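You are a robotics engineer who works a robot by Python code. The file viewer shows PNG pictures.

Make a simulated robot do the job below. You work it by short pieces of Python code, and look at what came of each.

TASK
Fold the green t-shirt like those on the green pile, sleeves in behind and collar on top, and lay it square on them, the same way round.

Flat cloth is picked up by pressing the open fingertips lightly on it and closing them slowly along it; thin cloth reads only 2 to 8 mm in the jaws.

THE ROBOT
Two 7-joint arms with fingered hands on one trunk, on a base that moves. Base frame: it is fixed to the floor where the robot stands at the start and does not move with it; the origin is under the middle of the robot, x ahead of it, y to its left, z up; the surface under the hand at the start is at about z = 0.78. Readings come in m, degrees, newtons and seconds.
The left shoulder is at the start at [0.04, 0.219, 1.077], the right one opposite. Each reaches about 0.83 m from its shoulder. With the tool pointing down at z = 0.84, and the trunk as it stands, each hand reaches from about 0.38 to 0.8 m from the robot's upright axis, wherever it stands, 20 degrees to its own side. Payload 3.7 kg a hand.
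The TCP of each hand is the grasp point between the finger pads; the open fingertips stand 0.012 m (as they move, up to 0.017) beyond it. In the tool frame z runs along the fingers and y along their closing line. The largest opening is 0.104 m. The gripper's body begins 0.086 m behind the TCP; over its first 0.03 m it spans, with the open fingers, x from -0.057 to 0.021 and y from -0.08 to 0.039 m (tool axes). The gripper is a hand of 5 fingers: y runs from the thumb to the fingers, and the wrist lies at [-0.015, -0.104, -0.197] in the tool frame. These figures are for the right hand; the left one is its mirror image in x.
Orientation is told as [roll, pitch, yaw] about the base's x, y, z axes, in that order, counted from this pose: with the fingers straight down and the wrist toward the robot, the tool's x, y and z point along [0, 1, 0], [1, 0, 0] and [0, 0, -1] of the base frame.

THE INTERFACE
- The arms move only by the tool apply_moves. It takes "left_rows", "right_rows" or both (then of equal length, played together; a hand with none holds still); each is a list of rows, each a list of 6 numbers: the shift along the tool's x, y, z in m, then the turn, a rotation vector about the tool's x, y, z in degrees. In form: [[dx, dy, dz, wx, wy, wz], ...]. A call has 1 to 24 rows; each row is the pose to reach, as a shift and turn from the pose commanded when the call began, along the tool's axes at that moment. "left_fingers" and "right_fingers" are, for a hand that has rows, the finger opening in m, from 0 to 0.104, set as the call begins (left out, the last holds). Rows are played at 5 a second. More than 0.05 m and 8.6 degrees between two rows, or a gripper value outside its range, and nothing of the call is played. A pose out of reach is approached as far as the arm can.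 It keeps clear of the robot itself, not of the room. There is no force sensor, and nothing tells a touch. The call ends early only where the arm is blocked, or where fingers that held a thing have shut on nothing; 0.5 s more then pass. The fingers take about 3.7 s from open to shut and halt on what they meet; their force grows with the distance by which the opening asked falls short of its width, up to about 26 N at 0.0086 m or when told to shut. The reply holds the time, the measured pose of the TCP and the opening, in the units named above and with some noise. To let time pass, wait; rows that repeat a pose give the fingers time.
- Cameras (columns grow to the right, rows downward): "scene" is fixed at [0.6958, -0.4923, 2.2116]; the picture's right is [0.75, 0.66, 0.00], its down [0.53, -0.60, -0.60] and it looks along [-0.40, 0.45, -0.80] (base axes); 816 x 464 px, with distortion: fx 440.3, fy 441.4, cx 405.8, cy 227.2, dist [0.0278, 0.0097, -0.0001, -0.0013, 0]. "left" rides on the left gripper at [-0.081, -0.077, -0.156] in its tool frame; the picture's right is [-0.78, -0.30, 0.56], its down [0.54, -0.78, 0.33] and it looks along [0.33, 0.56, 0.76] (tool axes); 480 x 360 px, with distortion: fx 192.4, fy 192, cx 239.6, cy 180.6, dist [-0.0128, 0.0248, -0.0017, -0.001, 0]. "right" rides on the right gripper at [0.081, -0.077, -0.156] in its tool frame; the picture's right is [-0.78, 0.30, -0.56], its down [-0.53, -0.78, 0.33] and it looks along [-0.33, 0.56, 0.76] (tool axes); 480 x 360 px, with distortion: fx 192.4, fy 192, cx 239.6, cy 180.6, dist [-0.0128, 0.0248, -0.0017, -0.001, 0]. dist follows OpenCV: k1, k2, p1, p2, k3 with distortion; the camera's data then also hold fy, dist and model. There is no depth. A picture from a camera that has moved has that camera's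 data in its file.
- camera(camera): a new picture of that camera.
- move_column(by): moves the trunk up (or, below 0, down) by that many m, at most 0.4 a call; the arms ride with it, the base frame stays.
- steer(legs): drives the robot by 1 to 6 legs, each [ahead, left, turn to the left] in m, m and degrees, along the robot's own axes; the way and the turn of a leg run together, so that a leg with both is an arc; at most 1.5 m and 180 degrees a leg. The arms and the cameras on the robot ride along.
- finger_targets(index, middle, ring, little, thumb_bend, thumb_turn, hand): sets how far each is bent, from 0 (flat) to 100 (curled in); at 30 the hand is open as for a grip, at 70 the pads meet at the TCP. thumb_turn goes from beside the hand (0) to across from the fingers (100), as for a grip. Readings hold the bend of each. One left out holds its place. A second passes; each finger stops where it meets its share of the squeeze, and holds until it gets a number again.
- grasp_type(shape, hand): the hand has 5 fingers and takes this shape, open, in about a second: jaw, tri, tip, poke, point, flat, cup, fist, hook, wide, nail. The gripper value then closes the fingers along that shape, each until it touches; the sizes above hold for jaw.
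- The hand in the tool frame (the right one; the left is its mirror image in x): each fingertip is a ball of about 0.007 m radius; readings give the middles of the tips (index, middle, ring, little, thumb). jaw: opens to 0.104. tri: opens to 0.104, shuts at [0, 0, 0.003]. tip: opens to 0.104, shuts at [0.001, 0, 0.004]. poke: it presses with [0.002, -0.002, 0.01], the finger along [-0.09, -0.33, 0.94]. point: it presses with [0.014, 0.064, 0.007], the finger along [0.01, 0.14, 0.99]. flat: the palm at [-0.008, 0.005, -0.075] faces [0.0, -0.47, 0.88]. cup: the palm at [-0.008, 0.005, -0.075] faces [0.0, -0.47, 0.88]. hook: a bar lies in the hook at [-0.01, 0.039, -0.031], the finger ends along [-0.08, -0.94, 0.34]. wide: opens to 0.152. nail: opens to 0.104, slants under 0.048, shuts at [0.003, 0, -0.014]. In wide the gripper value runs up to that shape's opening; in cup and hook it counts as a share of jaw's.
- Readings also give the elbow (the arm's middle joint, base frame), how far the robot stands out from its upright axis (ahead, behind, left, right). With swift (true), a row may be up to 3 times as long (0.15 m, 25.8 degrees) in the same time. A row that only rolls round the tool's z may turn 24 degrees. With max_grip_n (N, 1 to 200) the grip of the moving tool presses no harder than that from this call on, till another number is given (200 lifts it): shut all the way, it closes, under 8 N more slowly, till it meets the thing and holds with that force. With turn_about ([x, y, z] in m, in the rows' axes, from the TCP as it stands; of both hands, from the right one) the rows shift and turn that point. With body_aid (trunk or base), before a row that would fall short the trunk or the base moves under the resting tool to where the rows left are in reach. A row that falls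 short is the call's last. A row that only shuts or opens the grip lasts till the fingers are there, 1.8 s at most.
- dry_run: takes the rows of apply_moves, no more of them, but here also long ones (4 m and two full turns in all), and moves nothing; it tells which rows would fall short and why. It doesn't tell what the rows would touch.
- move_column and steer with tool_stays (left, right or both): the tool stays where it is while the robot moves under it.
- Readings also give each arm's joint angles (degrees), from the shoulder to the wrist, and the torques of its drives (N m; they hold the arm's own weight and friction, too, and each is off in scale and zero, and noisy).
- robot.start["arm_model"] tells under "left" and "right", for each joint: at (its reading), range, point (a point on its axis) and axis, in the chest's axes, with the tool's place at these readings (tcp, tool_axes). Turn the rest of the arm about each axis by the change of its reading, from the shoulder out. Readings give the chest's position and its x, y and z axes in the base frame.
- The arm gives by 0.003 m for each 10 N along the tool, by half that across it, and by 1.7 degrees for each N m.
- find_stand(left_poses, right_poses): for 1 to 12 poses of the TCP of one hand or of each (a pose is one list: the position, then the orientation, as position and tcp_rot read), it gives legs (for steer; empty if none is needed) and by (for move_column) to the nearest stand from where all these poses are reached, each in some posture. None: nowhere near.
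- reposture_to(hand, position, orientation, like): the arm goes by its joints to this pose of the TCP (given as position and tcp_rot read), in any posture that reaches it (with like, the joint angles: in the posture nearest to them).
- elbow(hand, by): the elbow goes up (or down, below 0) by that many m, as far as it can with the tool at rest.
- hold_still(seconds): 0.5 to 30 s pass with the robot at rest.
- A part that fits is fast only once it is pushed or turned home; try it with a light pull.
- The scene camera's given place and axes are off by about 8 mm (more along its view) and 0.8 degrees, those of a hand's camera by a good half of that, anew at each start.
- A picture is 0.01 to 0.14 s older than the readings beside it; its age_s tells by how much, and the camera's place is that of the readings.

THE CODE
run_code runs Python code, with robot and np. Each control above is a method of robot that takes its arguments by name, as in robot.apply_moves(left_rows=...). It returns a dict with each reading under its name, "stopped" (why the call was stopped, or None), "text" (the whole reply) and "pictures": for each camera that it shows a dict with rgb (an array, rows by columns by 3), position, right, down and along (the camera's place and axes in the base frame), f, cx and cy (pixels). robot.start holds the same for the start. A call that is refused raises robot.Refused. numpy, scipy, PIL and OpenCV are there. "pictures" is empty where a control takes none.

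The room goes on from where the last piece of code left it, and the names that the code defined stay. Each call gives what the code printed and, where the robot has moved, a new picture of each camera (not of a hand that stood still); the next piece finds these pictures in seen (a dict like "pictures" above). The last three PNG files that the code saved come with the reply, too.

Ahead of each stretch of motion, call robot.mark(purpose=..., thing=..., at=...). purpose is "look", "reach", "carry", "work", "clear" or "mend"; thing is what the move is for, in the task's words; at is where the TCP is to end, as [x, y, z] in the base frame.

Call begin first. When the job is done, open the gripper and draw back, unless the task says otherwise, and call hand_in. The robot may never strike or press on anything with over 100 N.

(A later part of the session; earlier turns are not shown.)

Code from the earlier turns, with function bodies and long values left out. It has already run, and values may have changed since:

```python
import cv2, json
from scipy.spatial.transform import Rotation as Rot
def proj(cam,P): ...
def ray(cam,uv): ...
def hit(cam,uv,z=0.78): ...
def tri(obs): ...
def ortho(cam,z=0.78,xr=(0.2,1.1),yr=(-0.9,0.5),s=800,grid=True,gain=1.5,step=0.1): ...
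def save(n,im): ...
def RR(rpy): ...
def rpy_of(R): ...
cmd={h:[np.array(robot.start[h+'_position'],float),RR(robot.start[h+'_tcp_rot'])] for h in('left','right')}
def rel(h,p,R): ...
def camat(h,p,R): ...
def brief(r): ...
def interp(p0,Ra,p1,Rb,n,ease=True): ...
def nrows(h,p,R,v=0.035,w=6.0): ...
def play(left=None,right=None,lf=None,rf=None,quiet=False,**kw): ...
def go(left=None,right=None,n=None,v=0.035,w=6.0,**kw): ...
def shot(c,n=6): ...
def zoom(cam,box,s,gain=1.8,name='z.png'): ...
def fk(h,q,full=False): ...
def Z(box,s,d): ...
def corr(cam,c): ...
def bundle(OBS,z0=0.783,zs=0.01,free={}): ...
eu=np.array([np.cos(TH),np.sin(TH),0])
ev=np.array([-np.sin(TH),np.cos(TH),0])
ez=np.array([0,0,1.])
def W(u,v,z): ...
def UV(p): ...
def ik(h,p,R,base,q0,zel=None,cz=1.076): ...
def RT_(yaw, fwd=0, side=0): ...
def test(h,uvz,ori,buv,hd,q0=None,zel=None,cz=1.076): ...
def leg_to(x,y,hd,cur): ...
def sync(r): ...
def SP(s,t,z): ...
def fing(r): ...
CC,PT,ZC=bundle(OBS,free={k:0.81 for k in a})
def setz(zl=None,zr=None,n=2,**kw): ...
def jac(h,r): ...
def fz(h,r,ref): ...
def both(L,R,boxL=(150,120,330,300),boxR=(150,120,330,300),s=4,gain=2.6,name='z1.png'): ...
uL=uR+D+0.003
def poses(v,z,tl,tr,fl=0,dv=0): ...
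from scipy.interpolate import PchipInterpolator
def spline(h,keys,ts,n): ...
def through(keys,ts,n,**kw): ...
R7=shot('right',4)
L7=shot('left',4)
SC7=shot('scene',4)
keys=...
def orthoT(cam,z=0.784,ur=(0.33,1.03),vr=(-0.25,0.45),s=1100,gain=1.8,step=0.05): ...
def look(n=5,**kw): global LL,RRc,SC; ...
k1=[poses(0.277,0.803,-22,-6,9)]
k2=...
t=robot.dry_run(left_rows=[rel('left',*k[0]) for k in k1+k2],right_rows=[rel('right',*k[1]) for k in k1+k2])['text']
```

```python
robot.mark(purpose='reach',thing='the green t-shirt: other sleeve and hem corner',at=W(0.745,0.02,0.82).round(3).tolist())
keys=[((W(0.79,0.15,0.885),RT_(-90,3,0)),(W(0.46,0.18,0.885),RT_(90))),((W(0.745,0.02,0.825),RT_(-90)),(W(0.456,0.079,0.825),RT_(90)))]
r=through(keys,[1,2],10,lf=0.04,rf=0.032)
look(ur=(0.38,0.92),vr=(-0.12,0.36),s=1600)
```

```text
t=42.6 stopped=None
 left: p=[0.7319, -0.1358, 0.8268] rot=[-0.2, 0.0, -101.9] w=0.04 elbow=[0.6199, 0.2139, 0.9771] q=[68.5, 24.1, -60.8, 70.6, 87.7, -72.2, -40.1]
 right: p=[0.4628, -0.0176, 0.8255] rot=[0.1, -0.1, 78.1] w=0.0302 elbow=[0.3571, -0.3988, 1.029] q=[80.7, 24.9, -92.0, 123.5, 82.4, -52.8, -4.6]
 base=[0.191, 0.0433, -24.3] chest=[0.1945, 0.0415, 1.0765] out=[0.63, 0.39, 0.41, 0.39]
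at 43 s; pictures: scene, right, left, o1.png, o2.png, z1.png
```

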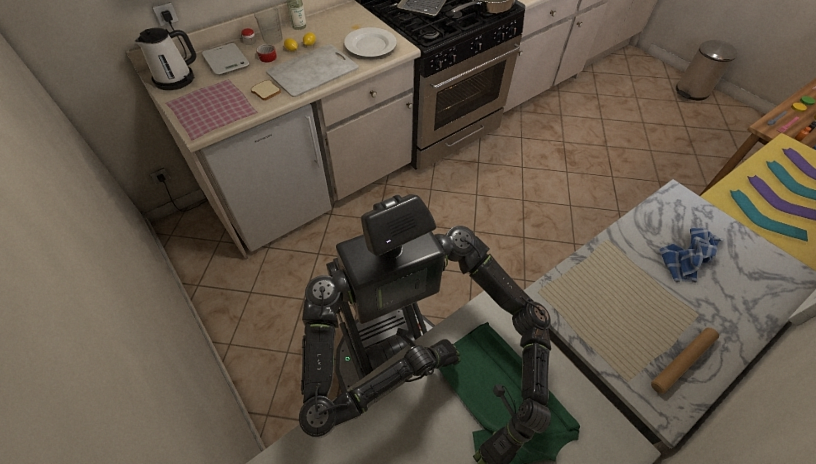

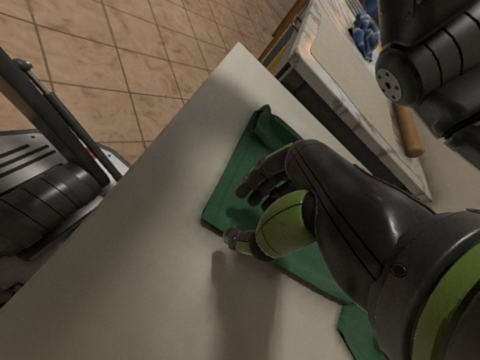

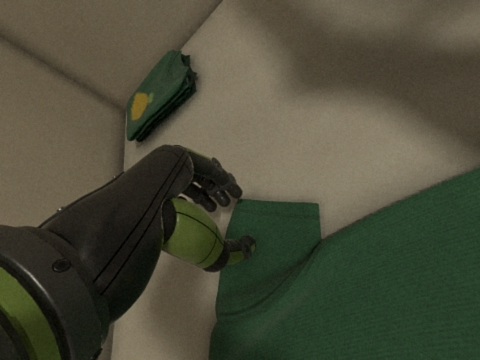

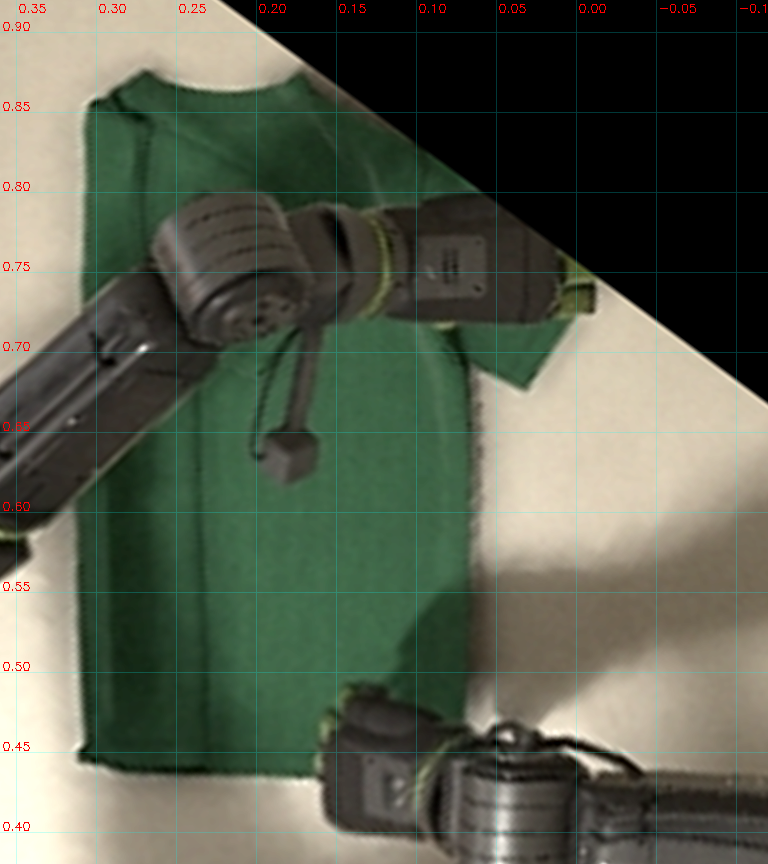

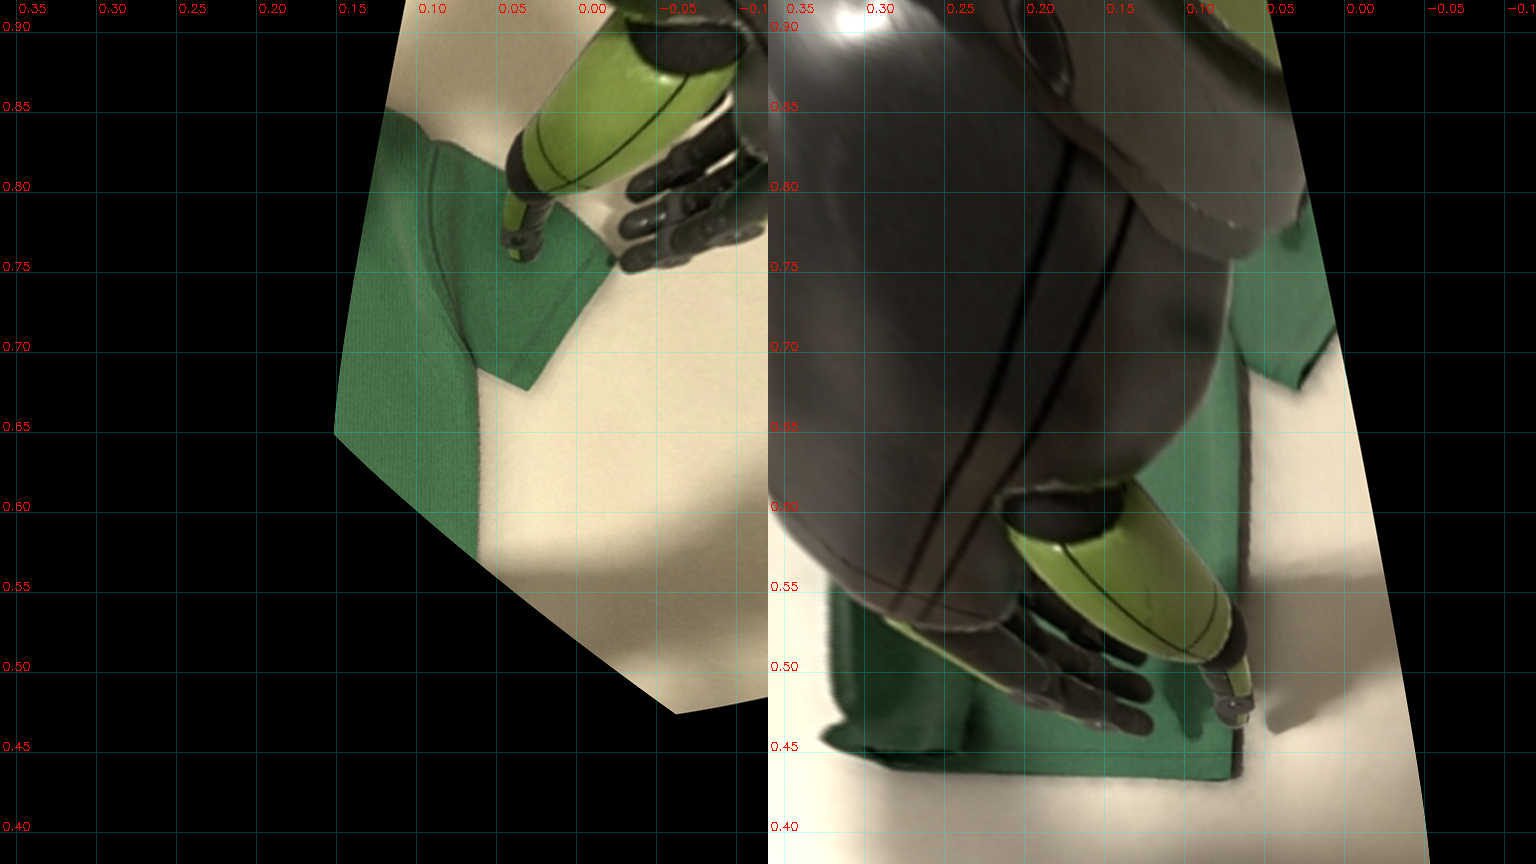

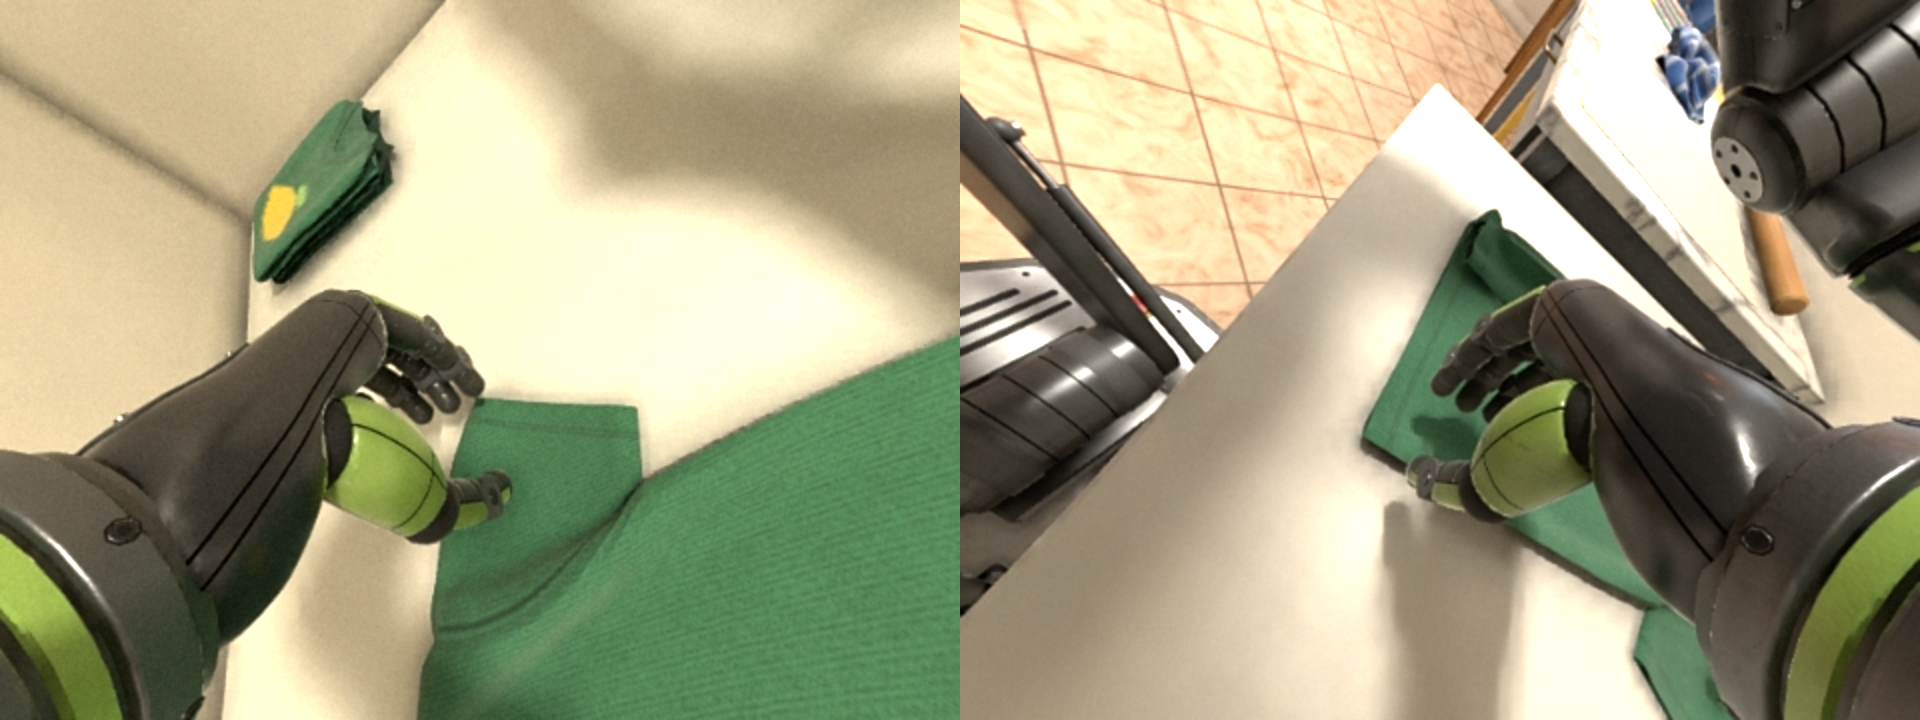

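```python
robot.mark(purpose='reach',thing='the green t-shirt: other sleeve and hem corner',at=W(0.747,0.017,0.7905).round(3).tolist())
r=go(left=(W(0.747,0.017,0.7905),RT_(-90)),right=(W(0.456,0.086,0.7905),RT_(90)),n=5,quiet=True); fing(r)
robot.mark(purpose='work',thing='the green t-shirt: pinch sleeve and hem corner',at=W(0.747,0.017,0.7905).round(3).tolist())
r=setz(0.7905,0.7905,7,lf=0.0,rf=0.0); fing(r)
look(ur=(0.38,0.92),vr=(-0.12,0.36),s=1600); both(LL,RRc,name='z1.png')
```

```text
left z 0.7936 cmd 0.7905 w 0.0402 tipz [0.7897 0.7905 0.7937 0.8051 0.7909] tool z [ 0.004   0.0031 -0.0001 -0.0115  0.0027] y [ 0.0268  0.0263  0.0281  0.0297 -0.0281] 
     tq [14.57, -0.96, 3.78, 2.95, 0.43, 0.61, -0.09] bend [54.0, 56.0, 54.0, 54.0, 54.0, 100.0]
  right z 0.7929 cmd 0.7905 w 0.03 tipz [0.7886 0.7889 0.7939 0.8051 0.7901] tool z [ 0.0044  0.0041 -0.0008 -0.012   0.0027] y [ 0.0213  0.0222  0.0236  0.0261 -0.024 ] 
     tq [10.27, 1.28, 4.75, 1.38, 0.06, 0.65, -0.24] bend [58.0, 58.0, 58.0, 57.0, 59.0, 100.0]
  left z 0.7941 cmd 0.7905 w 0.0 tipz [0.7902 0.7901 0.7938 0.8065 0.7902] tool z [ 0.0039  0.004   0.0002 -0.0125  0.0039] y [ 0.0031  0.0026 -0.0006  0.0024 -0.0093] 
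     tq [14.03, -0.33, 3.13, 3.15, 0.43, 0.52, -0.06] bend [70.0, 71.0, 72.0, 72.0, 70.0, 100.0]
  right z 0.7937 cmd 0.7905 w 0.0 tipz [0.7885 0.7895 0.7939 0.8059 0.7897] tool z [ 0.0052  0.0042 -0.0002 -0.0121  0.004 ] y [ 0.0061  0.0043 -0.0001  0.0021 -0.0064] 
     tq [10.34, 0.92, 3.96, 1.89, 0.07, 0.35, -0.19] bend [68.0, 71.0, 72.0, 72.0, 70.0, 100.0]
at 48 s; pictures: scene, right, left, o1.png, o2.png, z1.png
```

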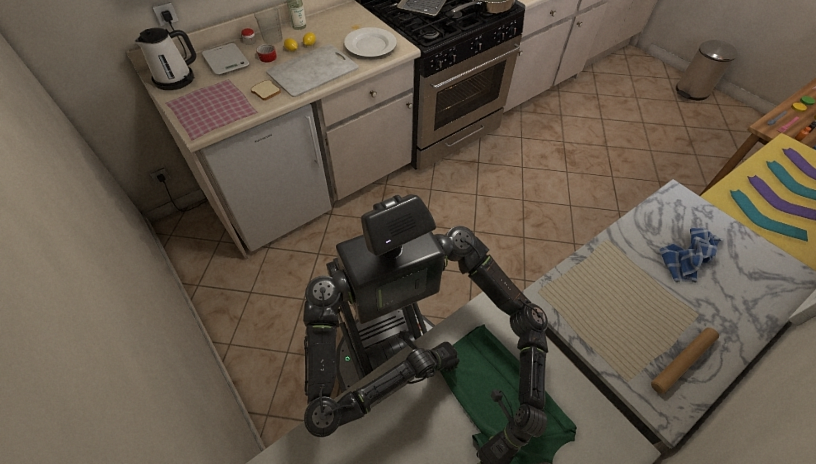

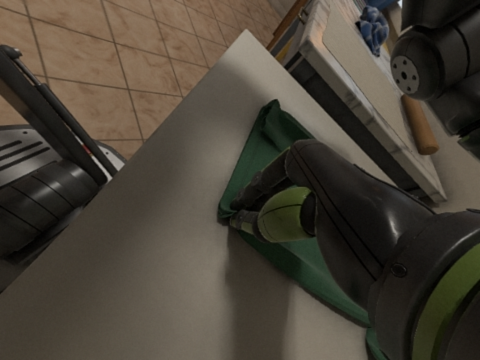

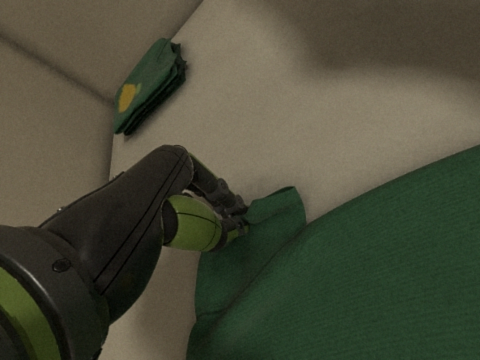

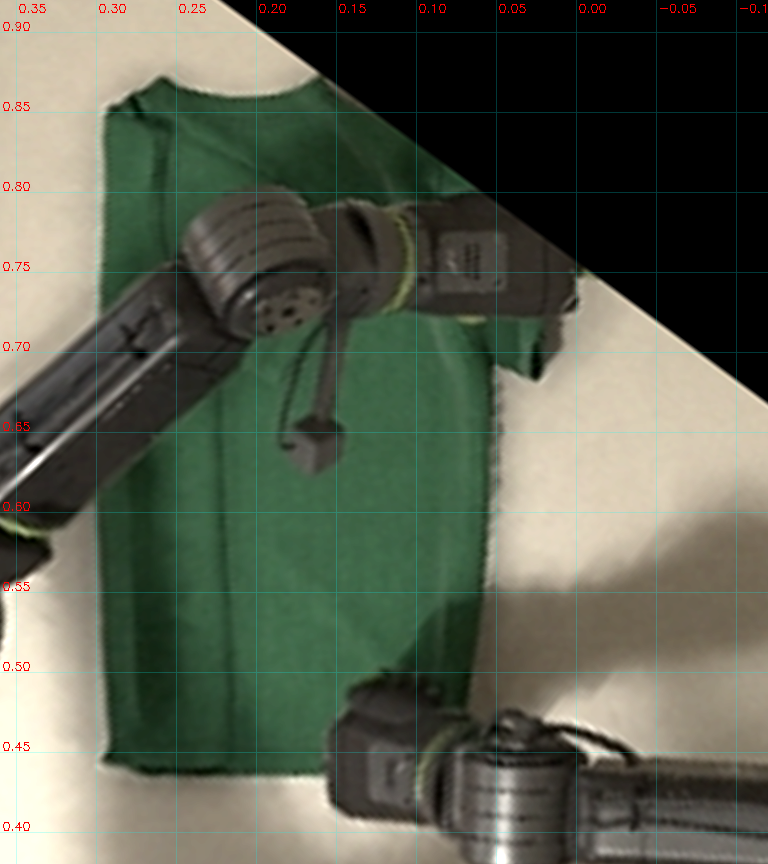

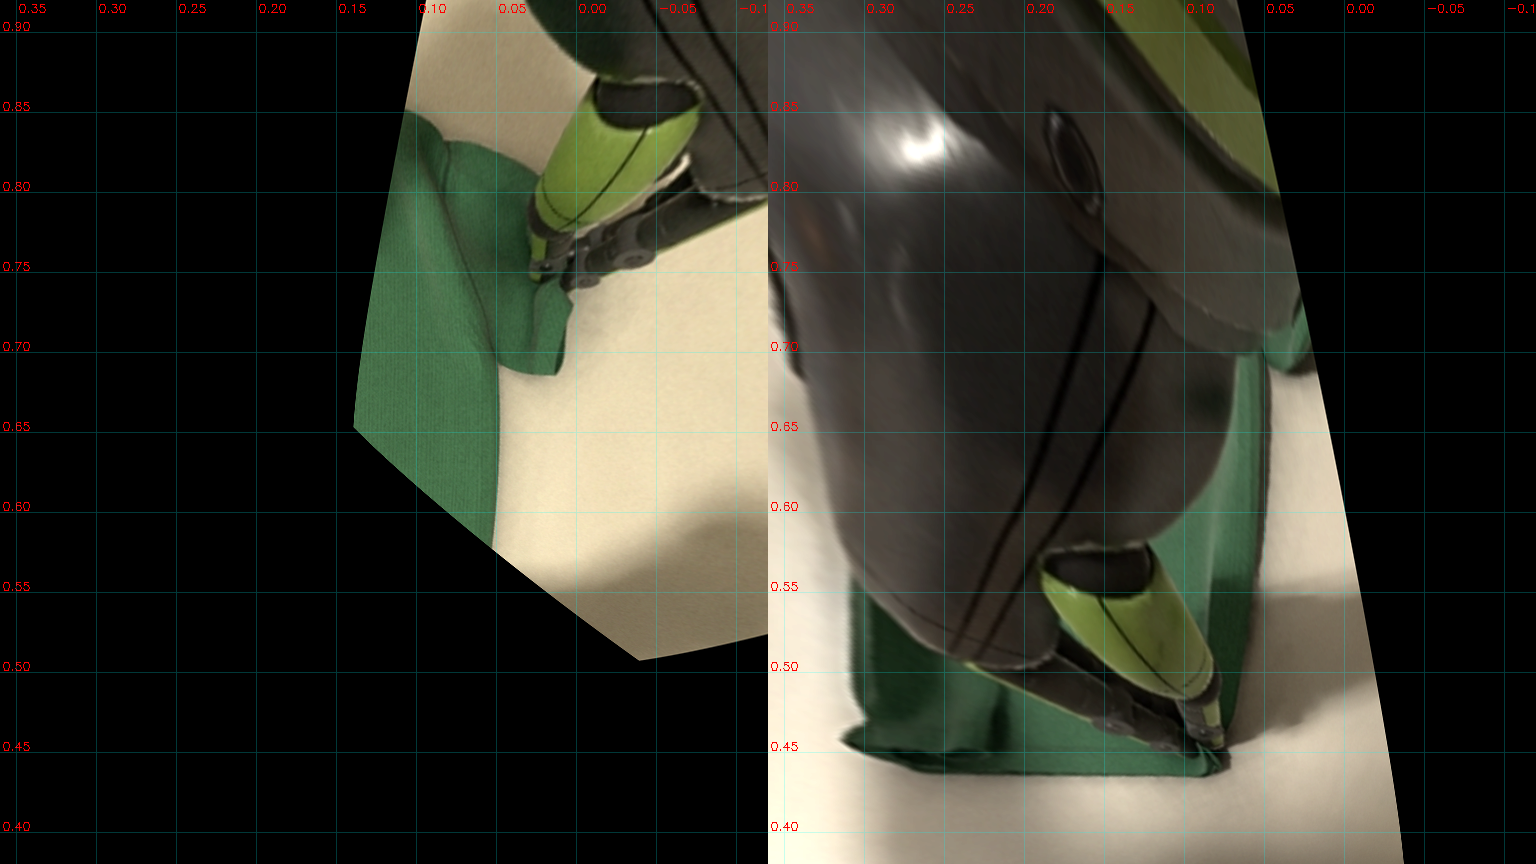

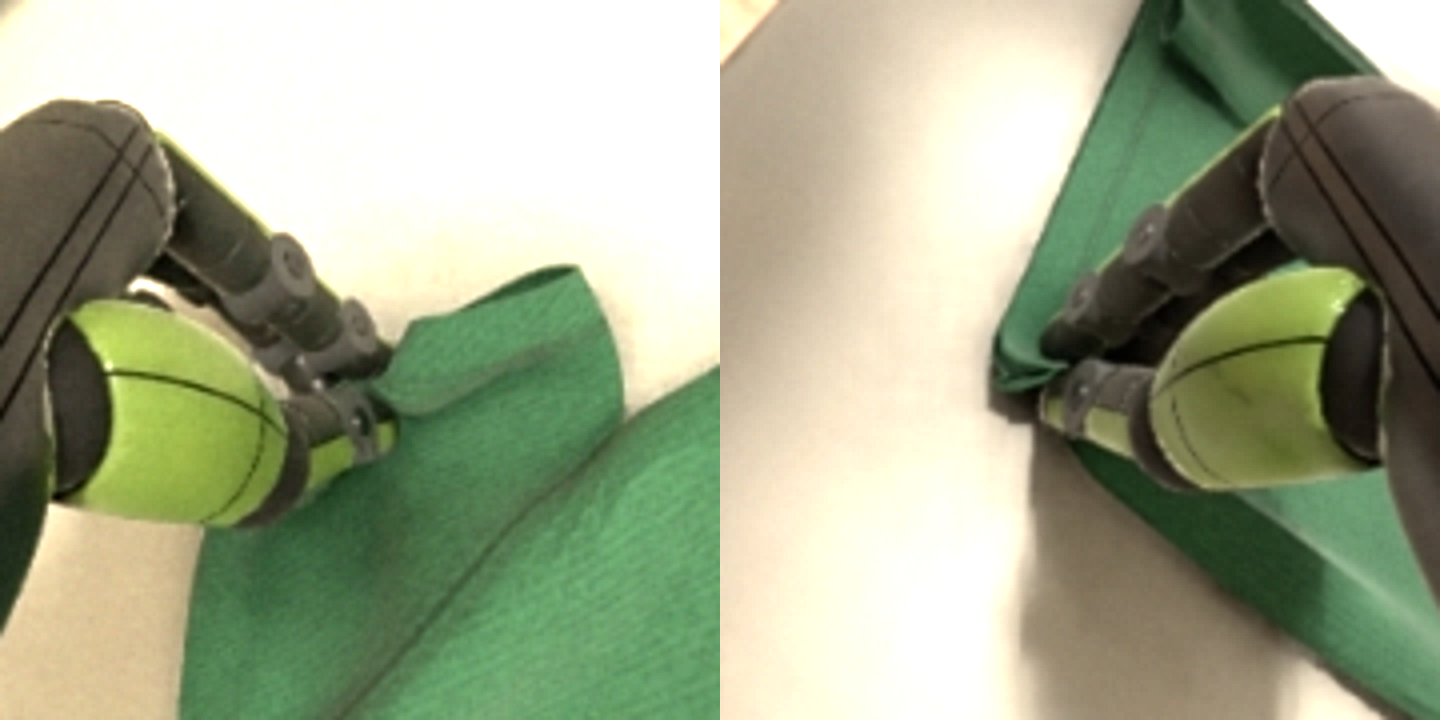

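```python
robot.mark(purpose='work',thing='the green t-shirt: fold the second side in',at=W(0.752,0.222,0.812).round(3).tolist())
n=15; pl=[];pr=[]
for i in range(1,n+1):
    t=i/n; t=0.6*t+0.4*(0.5-0.5*np.cos(np.pi*t)); a=np.pi*t; s=(1-np.cos(a))/2
    pl.append((W(0.747+0.004*s,0.017+(0.222-0.017)*s,0.7925+(0.814-0.7925)*t+0.088*np.sin(a)),RT_(-90,0,-22*t)))
    pr.append((W(0.456-0.002*s,0.086+(0.149-0.086)*s,0.7925+(0.808-0.7925)*t+0.026*np.sin(a)),RT_(90,0,-14*t)))
t=robot.dry_run(left_rows=[rel('left',*k) for k in pl],right_rows=[rel('right',*k) for k in pr])['text']; print(t[:200])
if t.startswith('every'):
    r=play(left=pl,right=pr)
    look(ur=(0.38,0.92),vr=(-0.02,0.40),s=1600)
```

```text
every row is in reach
left fingertips at the last pose, as now bent (base frame): [[0.772, 0.058, 0.812], [0.788, 0.055, 0.813], [0.808, 0.056, 0.815], [0.823, 0.055, 0.827], [0.781, 0.068, 0.808]]
ri
t=51.0 stopped=None
 left: p=[0.7797, 0.0614, 0.8153] rot=[0.2, -21.9, -101.9] w=0.0 elbow=[0.571, 0.3671, 0.944] q=[48.4, 49.5, -40.0, 70.8, 116.3, -75.1, -74.4]
 right: p=[0.4754, 0.0523, 0.8081] rot=[0.0, 13.9, 78.1] w=0.0 elbow=[0.431, -0.2941, 1.0481] q=[85.3, 1.6, -95.8, 110.4, 80.3, -63.1, 7.7]
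 base=[0.191, 0.0433, -24.3] chest=[0.1947, 0.0434, 1.0752] out=[0.59, 0.39, 0.53, 0.28]
at 52 s; pictures: scene, right, left, o1.png, o2.png, z1.png
```

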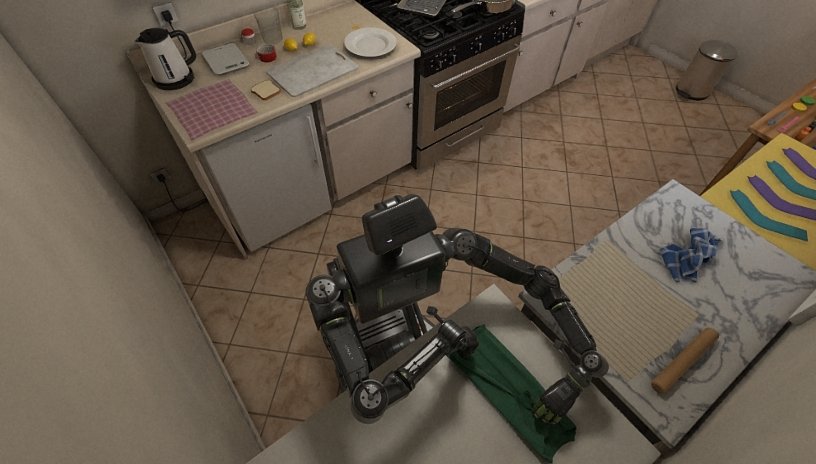

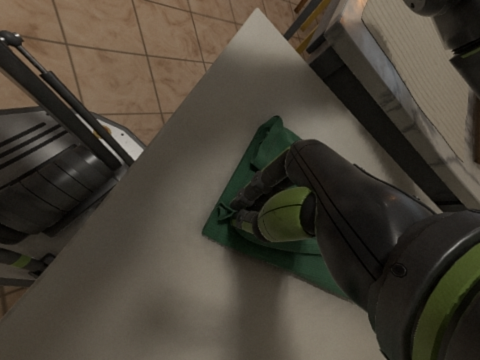

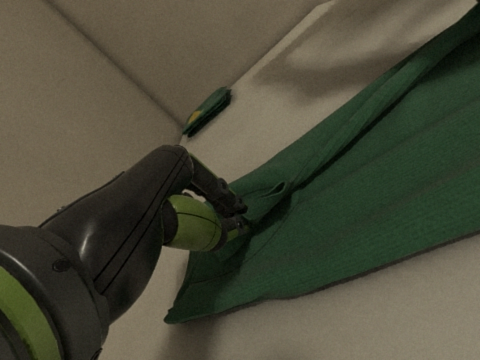

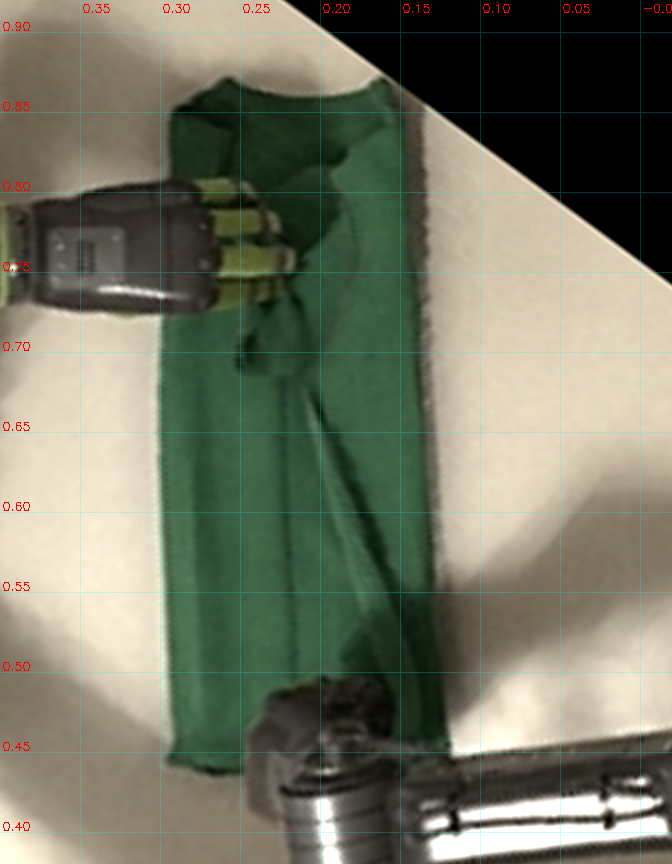

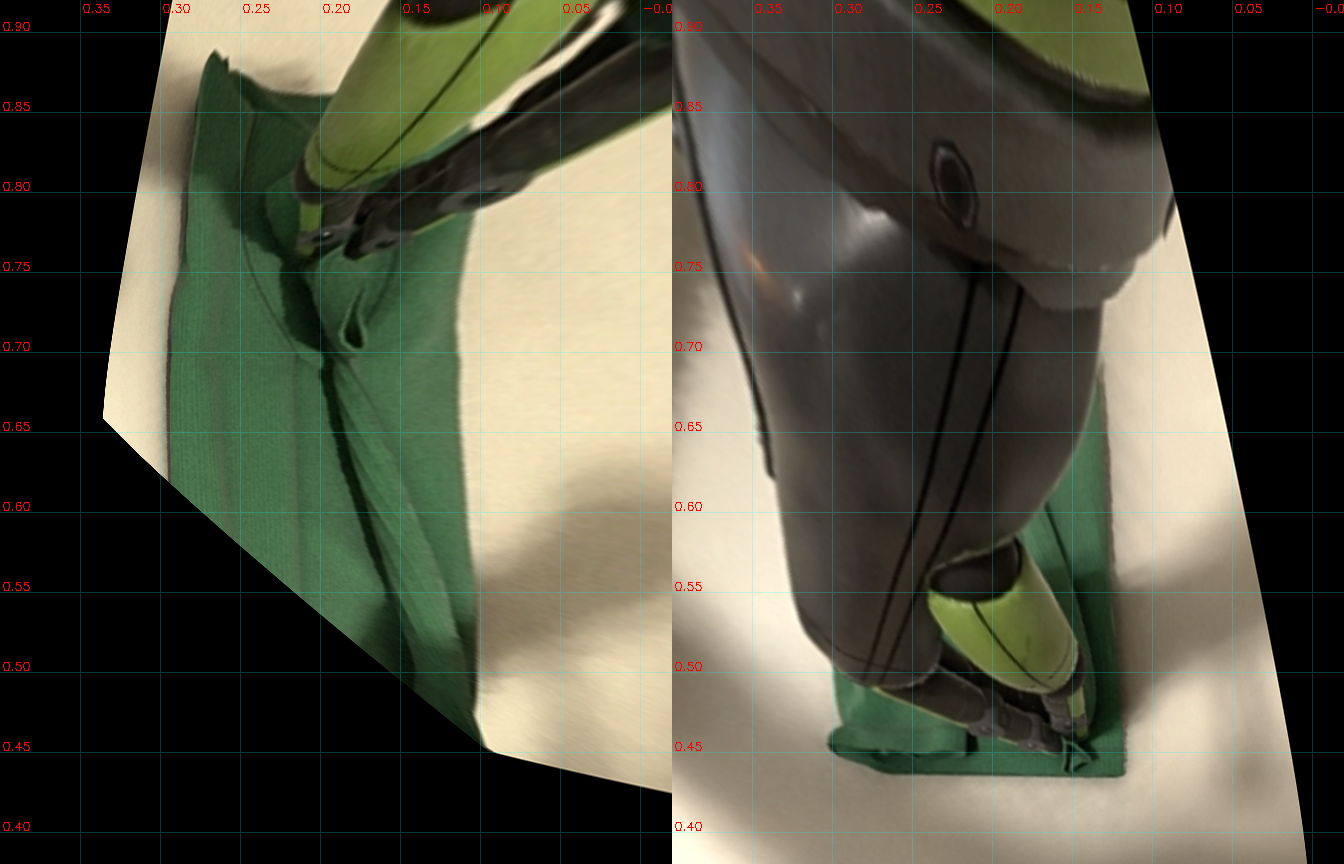

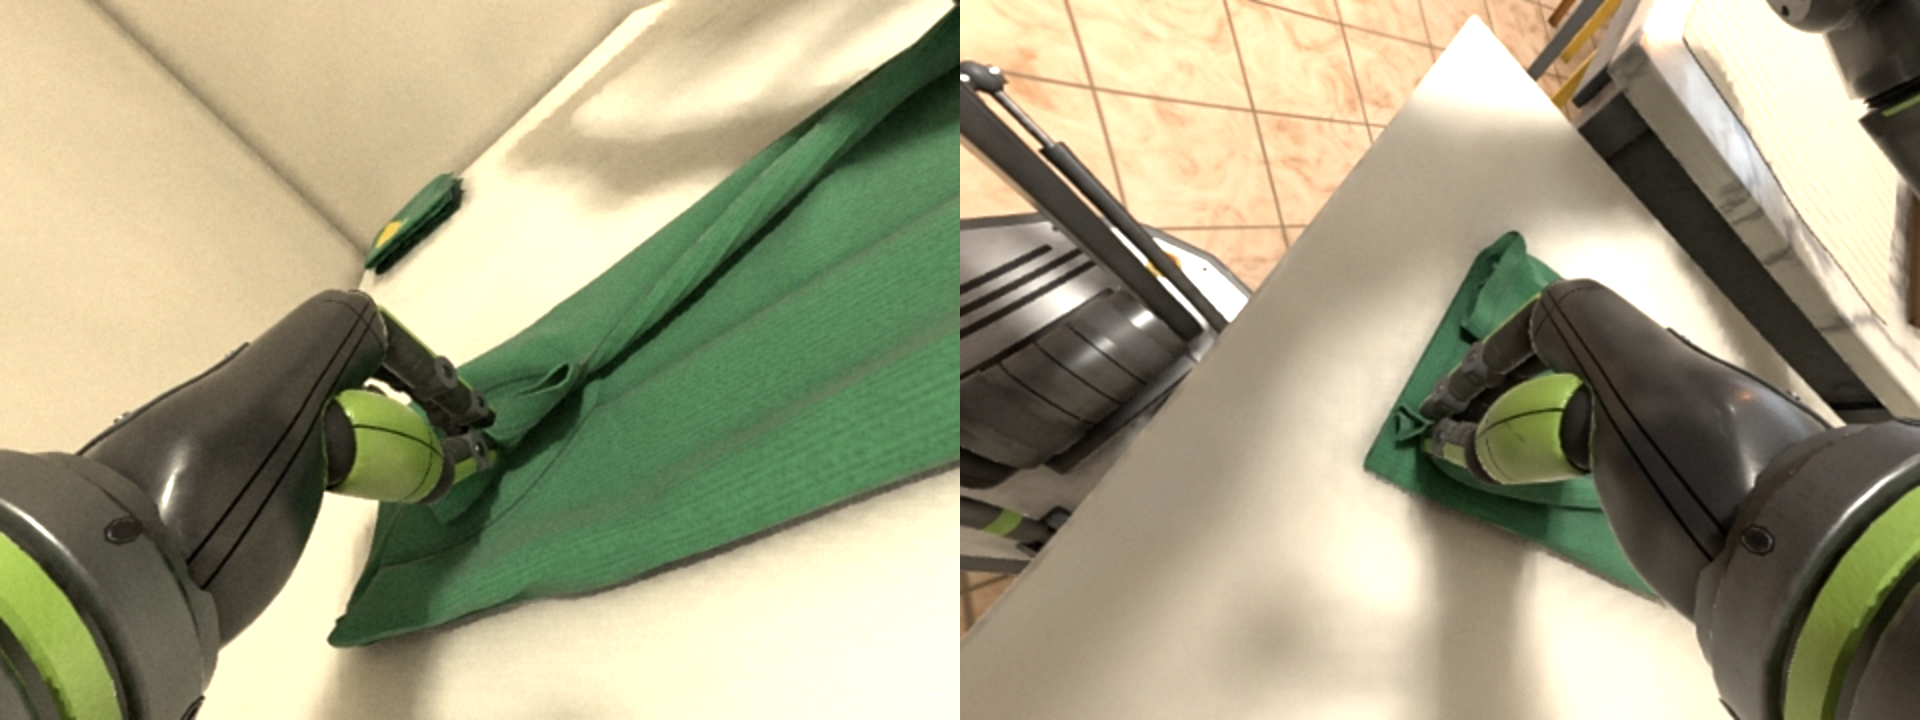

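```python
robot.mark(purpose='work',thing='the green t-shirt: set the second fold parallel',at=W(0.751,0.188,0.812).round(3).tolist())
r=go(left=(W(0.751,0.188,0.812),RT_(-90,0,-25)),n=5,quiet=True)
look(ur=(0.38,0.92),vr=(-0.02,0.40),s=1600)
```

```text
at 53 s; pictures: scene, left, o1.png, o2.png, z1.png
```

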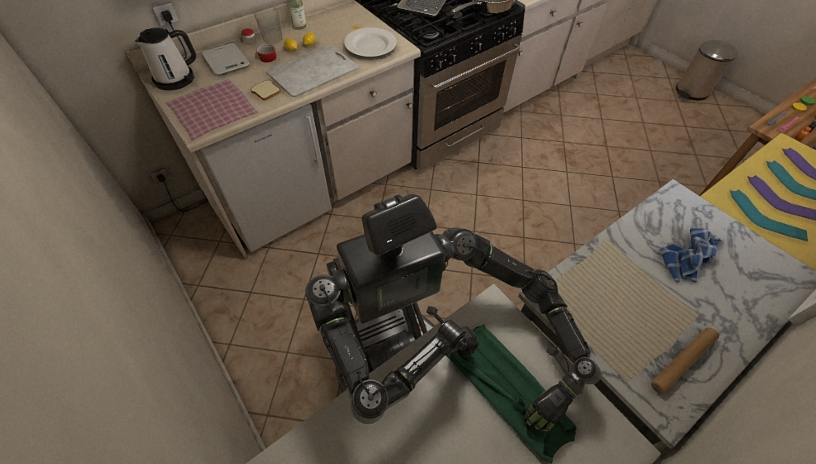

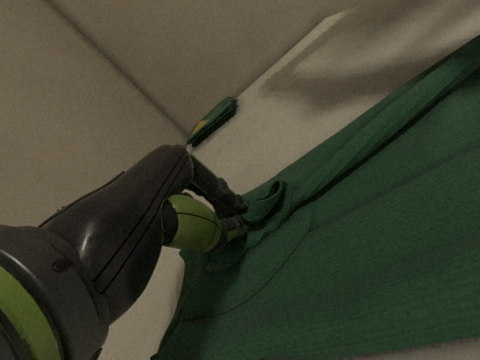

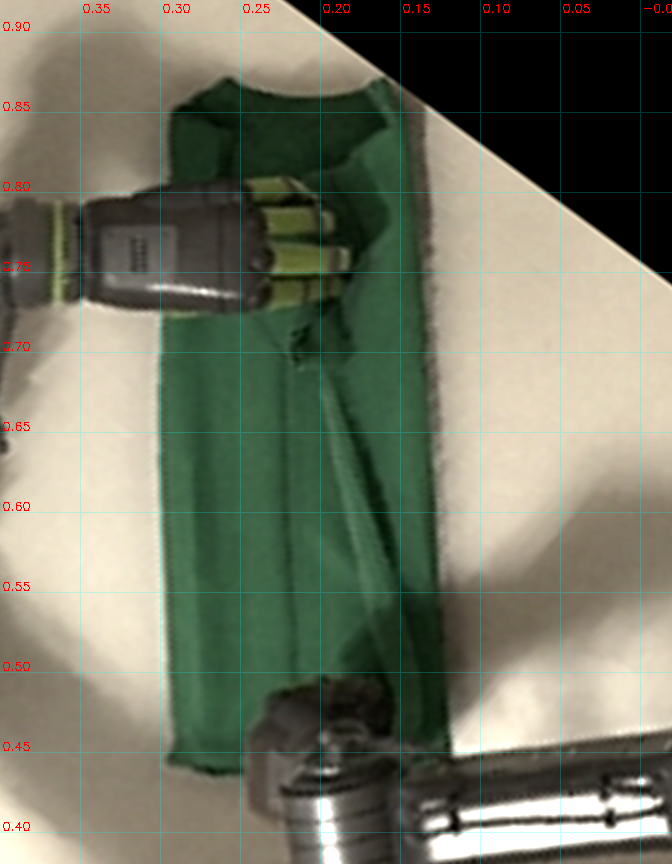

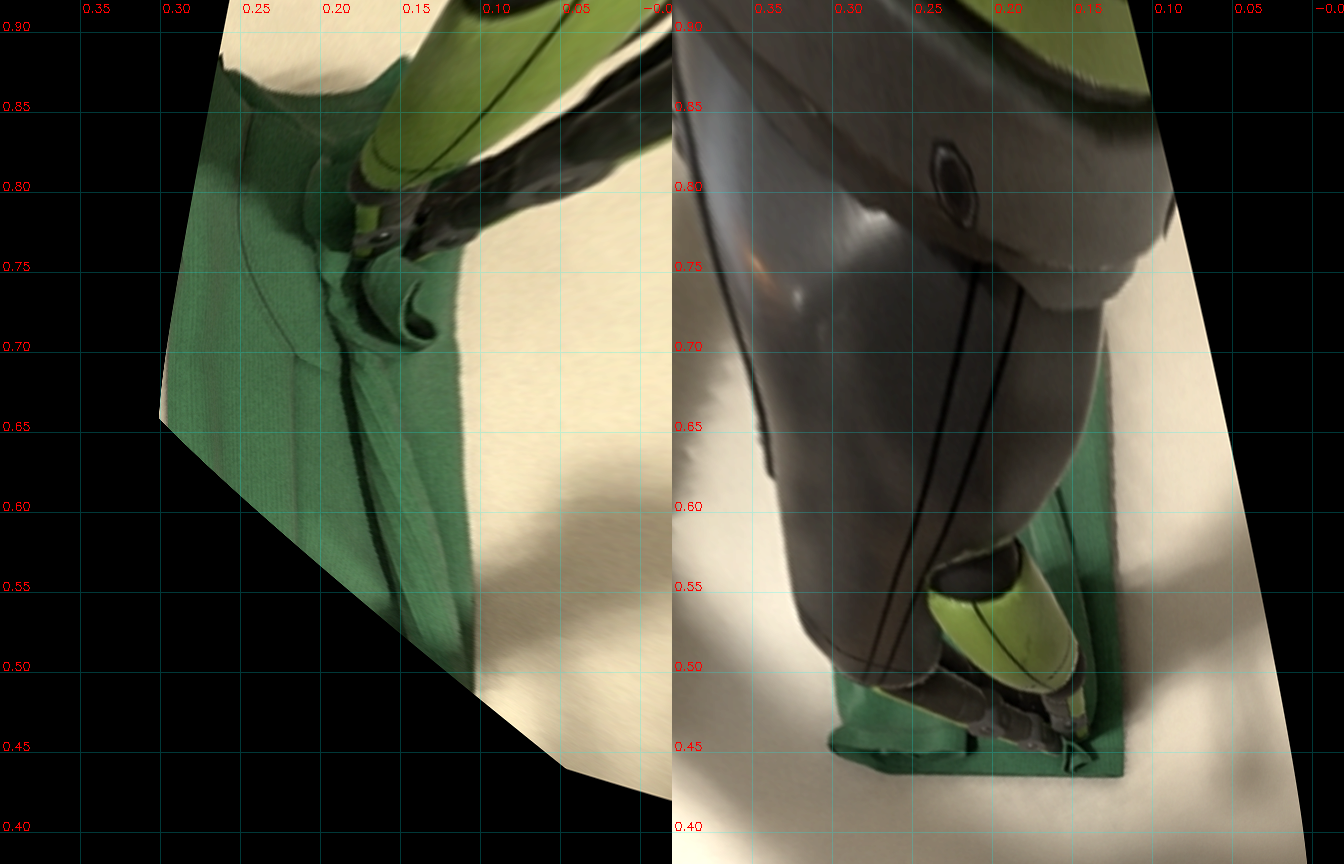

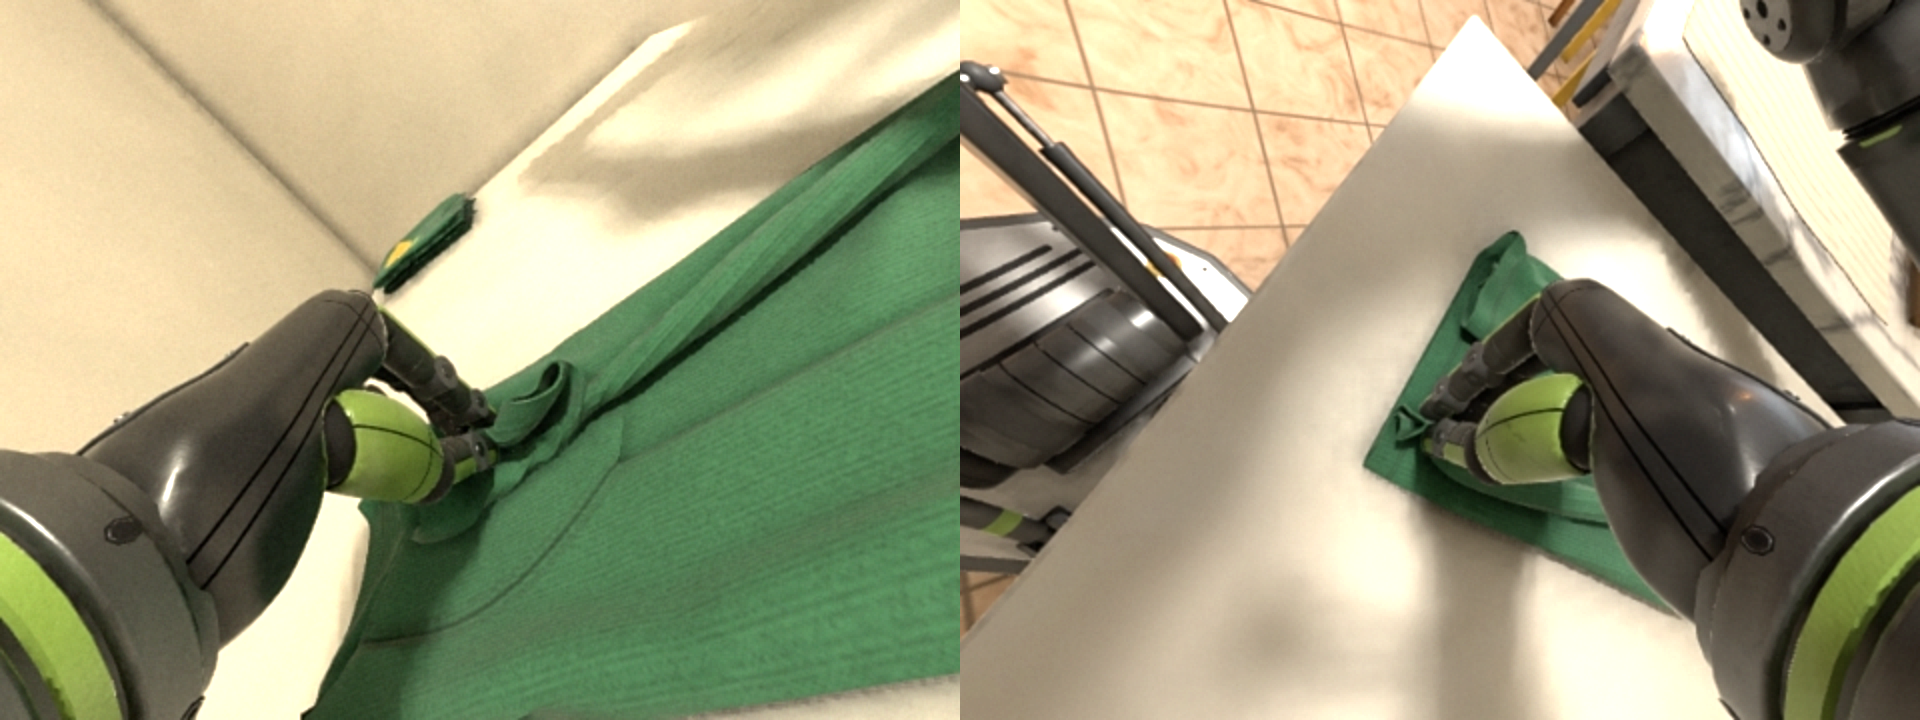

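```python
robot.mark(purpose='mend',thing='the green t-shirt: lay the second sleeve over again, parallel',at=W(0.751,0.188,0.818).round(3).tolist())
ks=[(W(0.751,0.172,0.865),RT_(-90,0,-20)),(W(0.75,0.115,0.886),RT_(-90,0,-12)),(W(0.749,0.068,0.868),RT_(-90,0,-8))]
r=play(left=spline('left',ks,[1,2,3],10),quiet=True)
look(3,ur=(0.38,0.92),vr=(-0.02,0.40),s=1600)
```

```text
at 56 s; pictures: scene, left, o1.png, o2.png, z1.png
```

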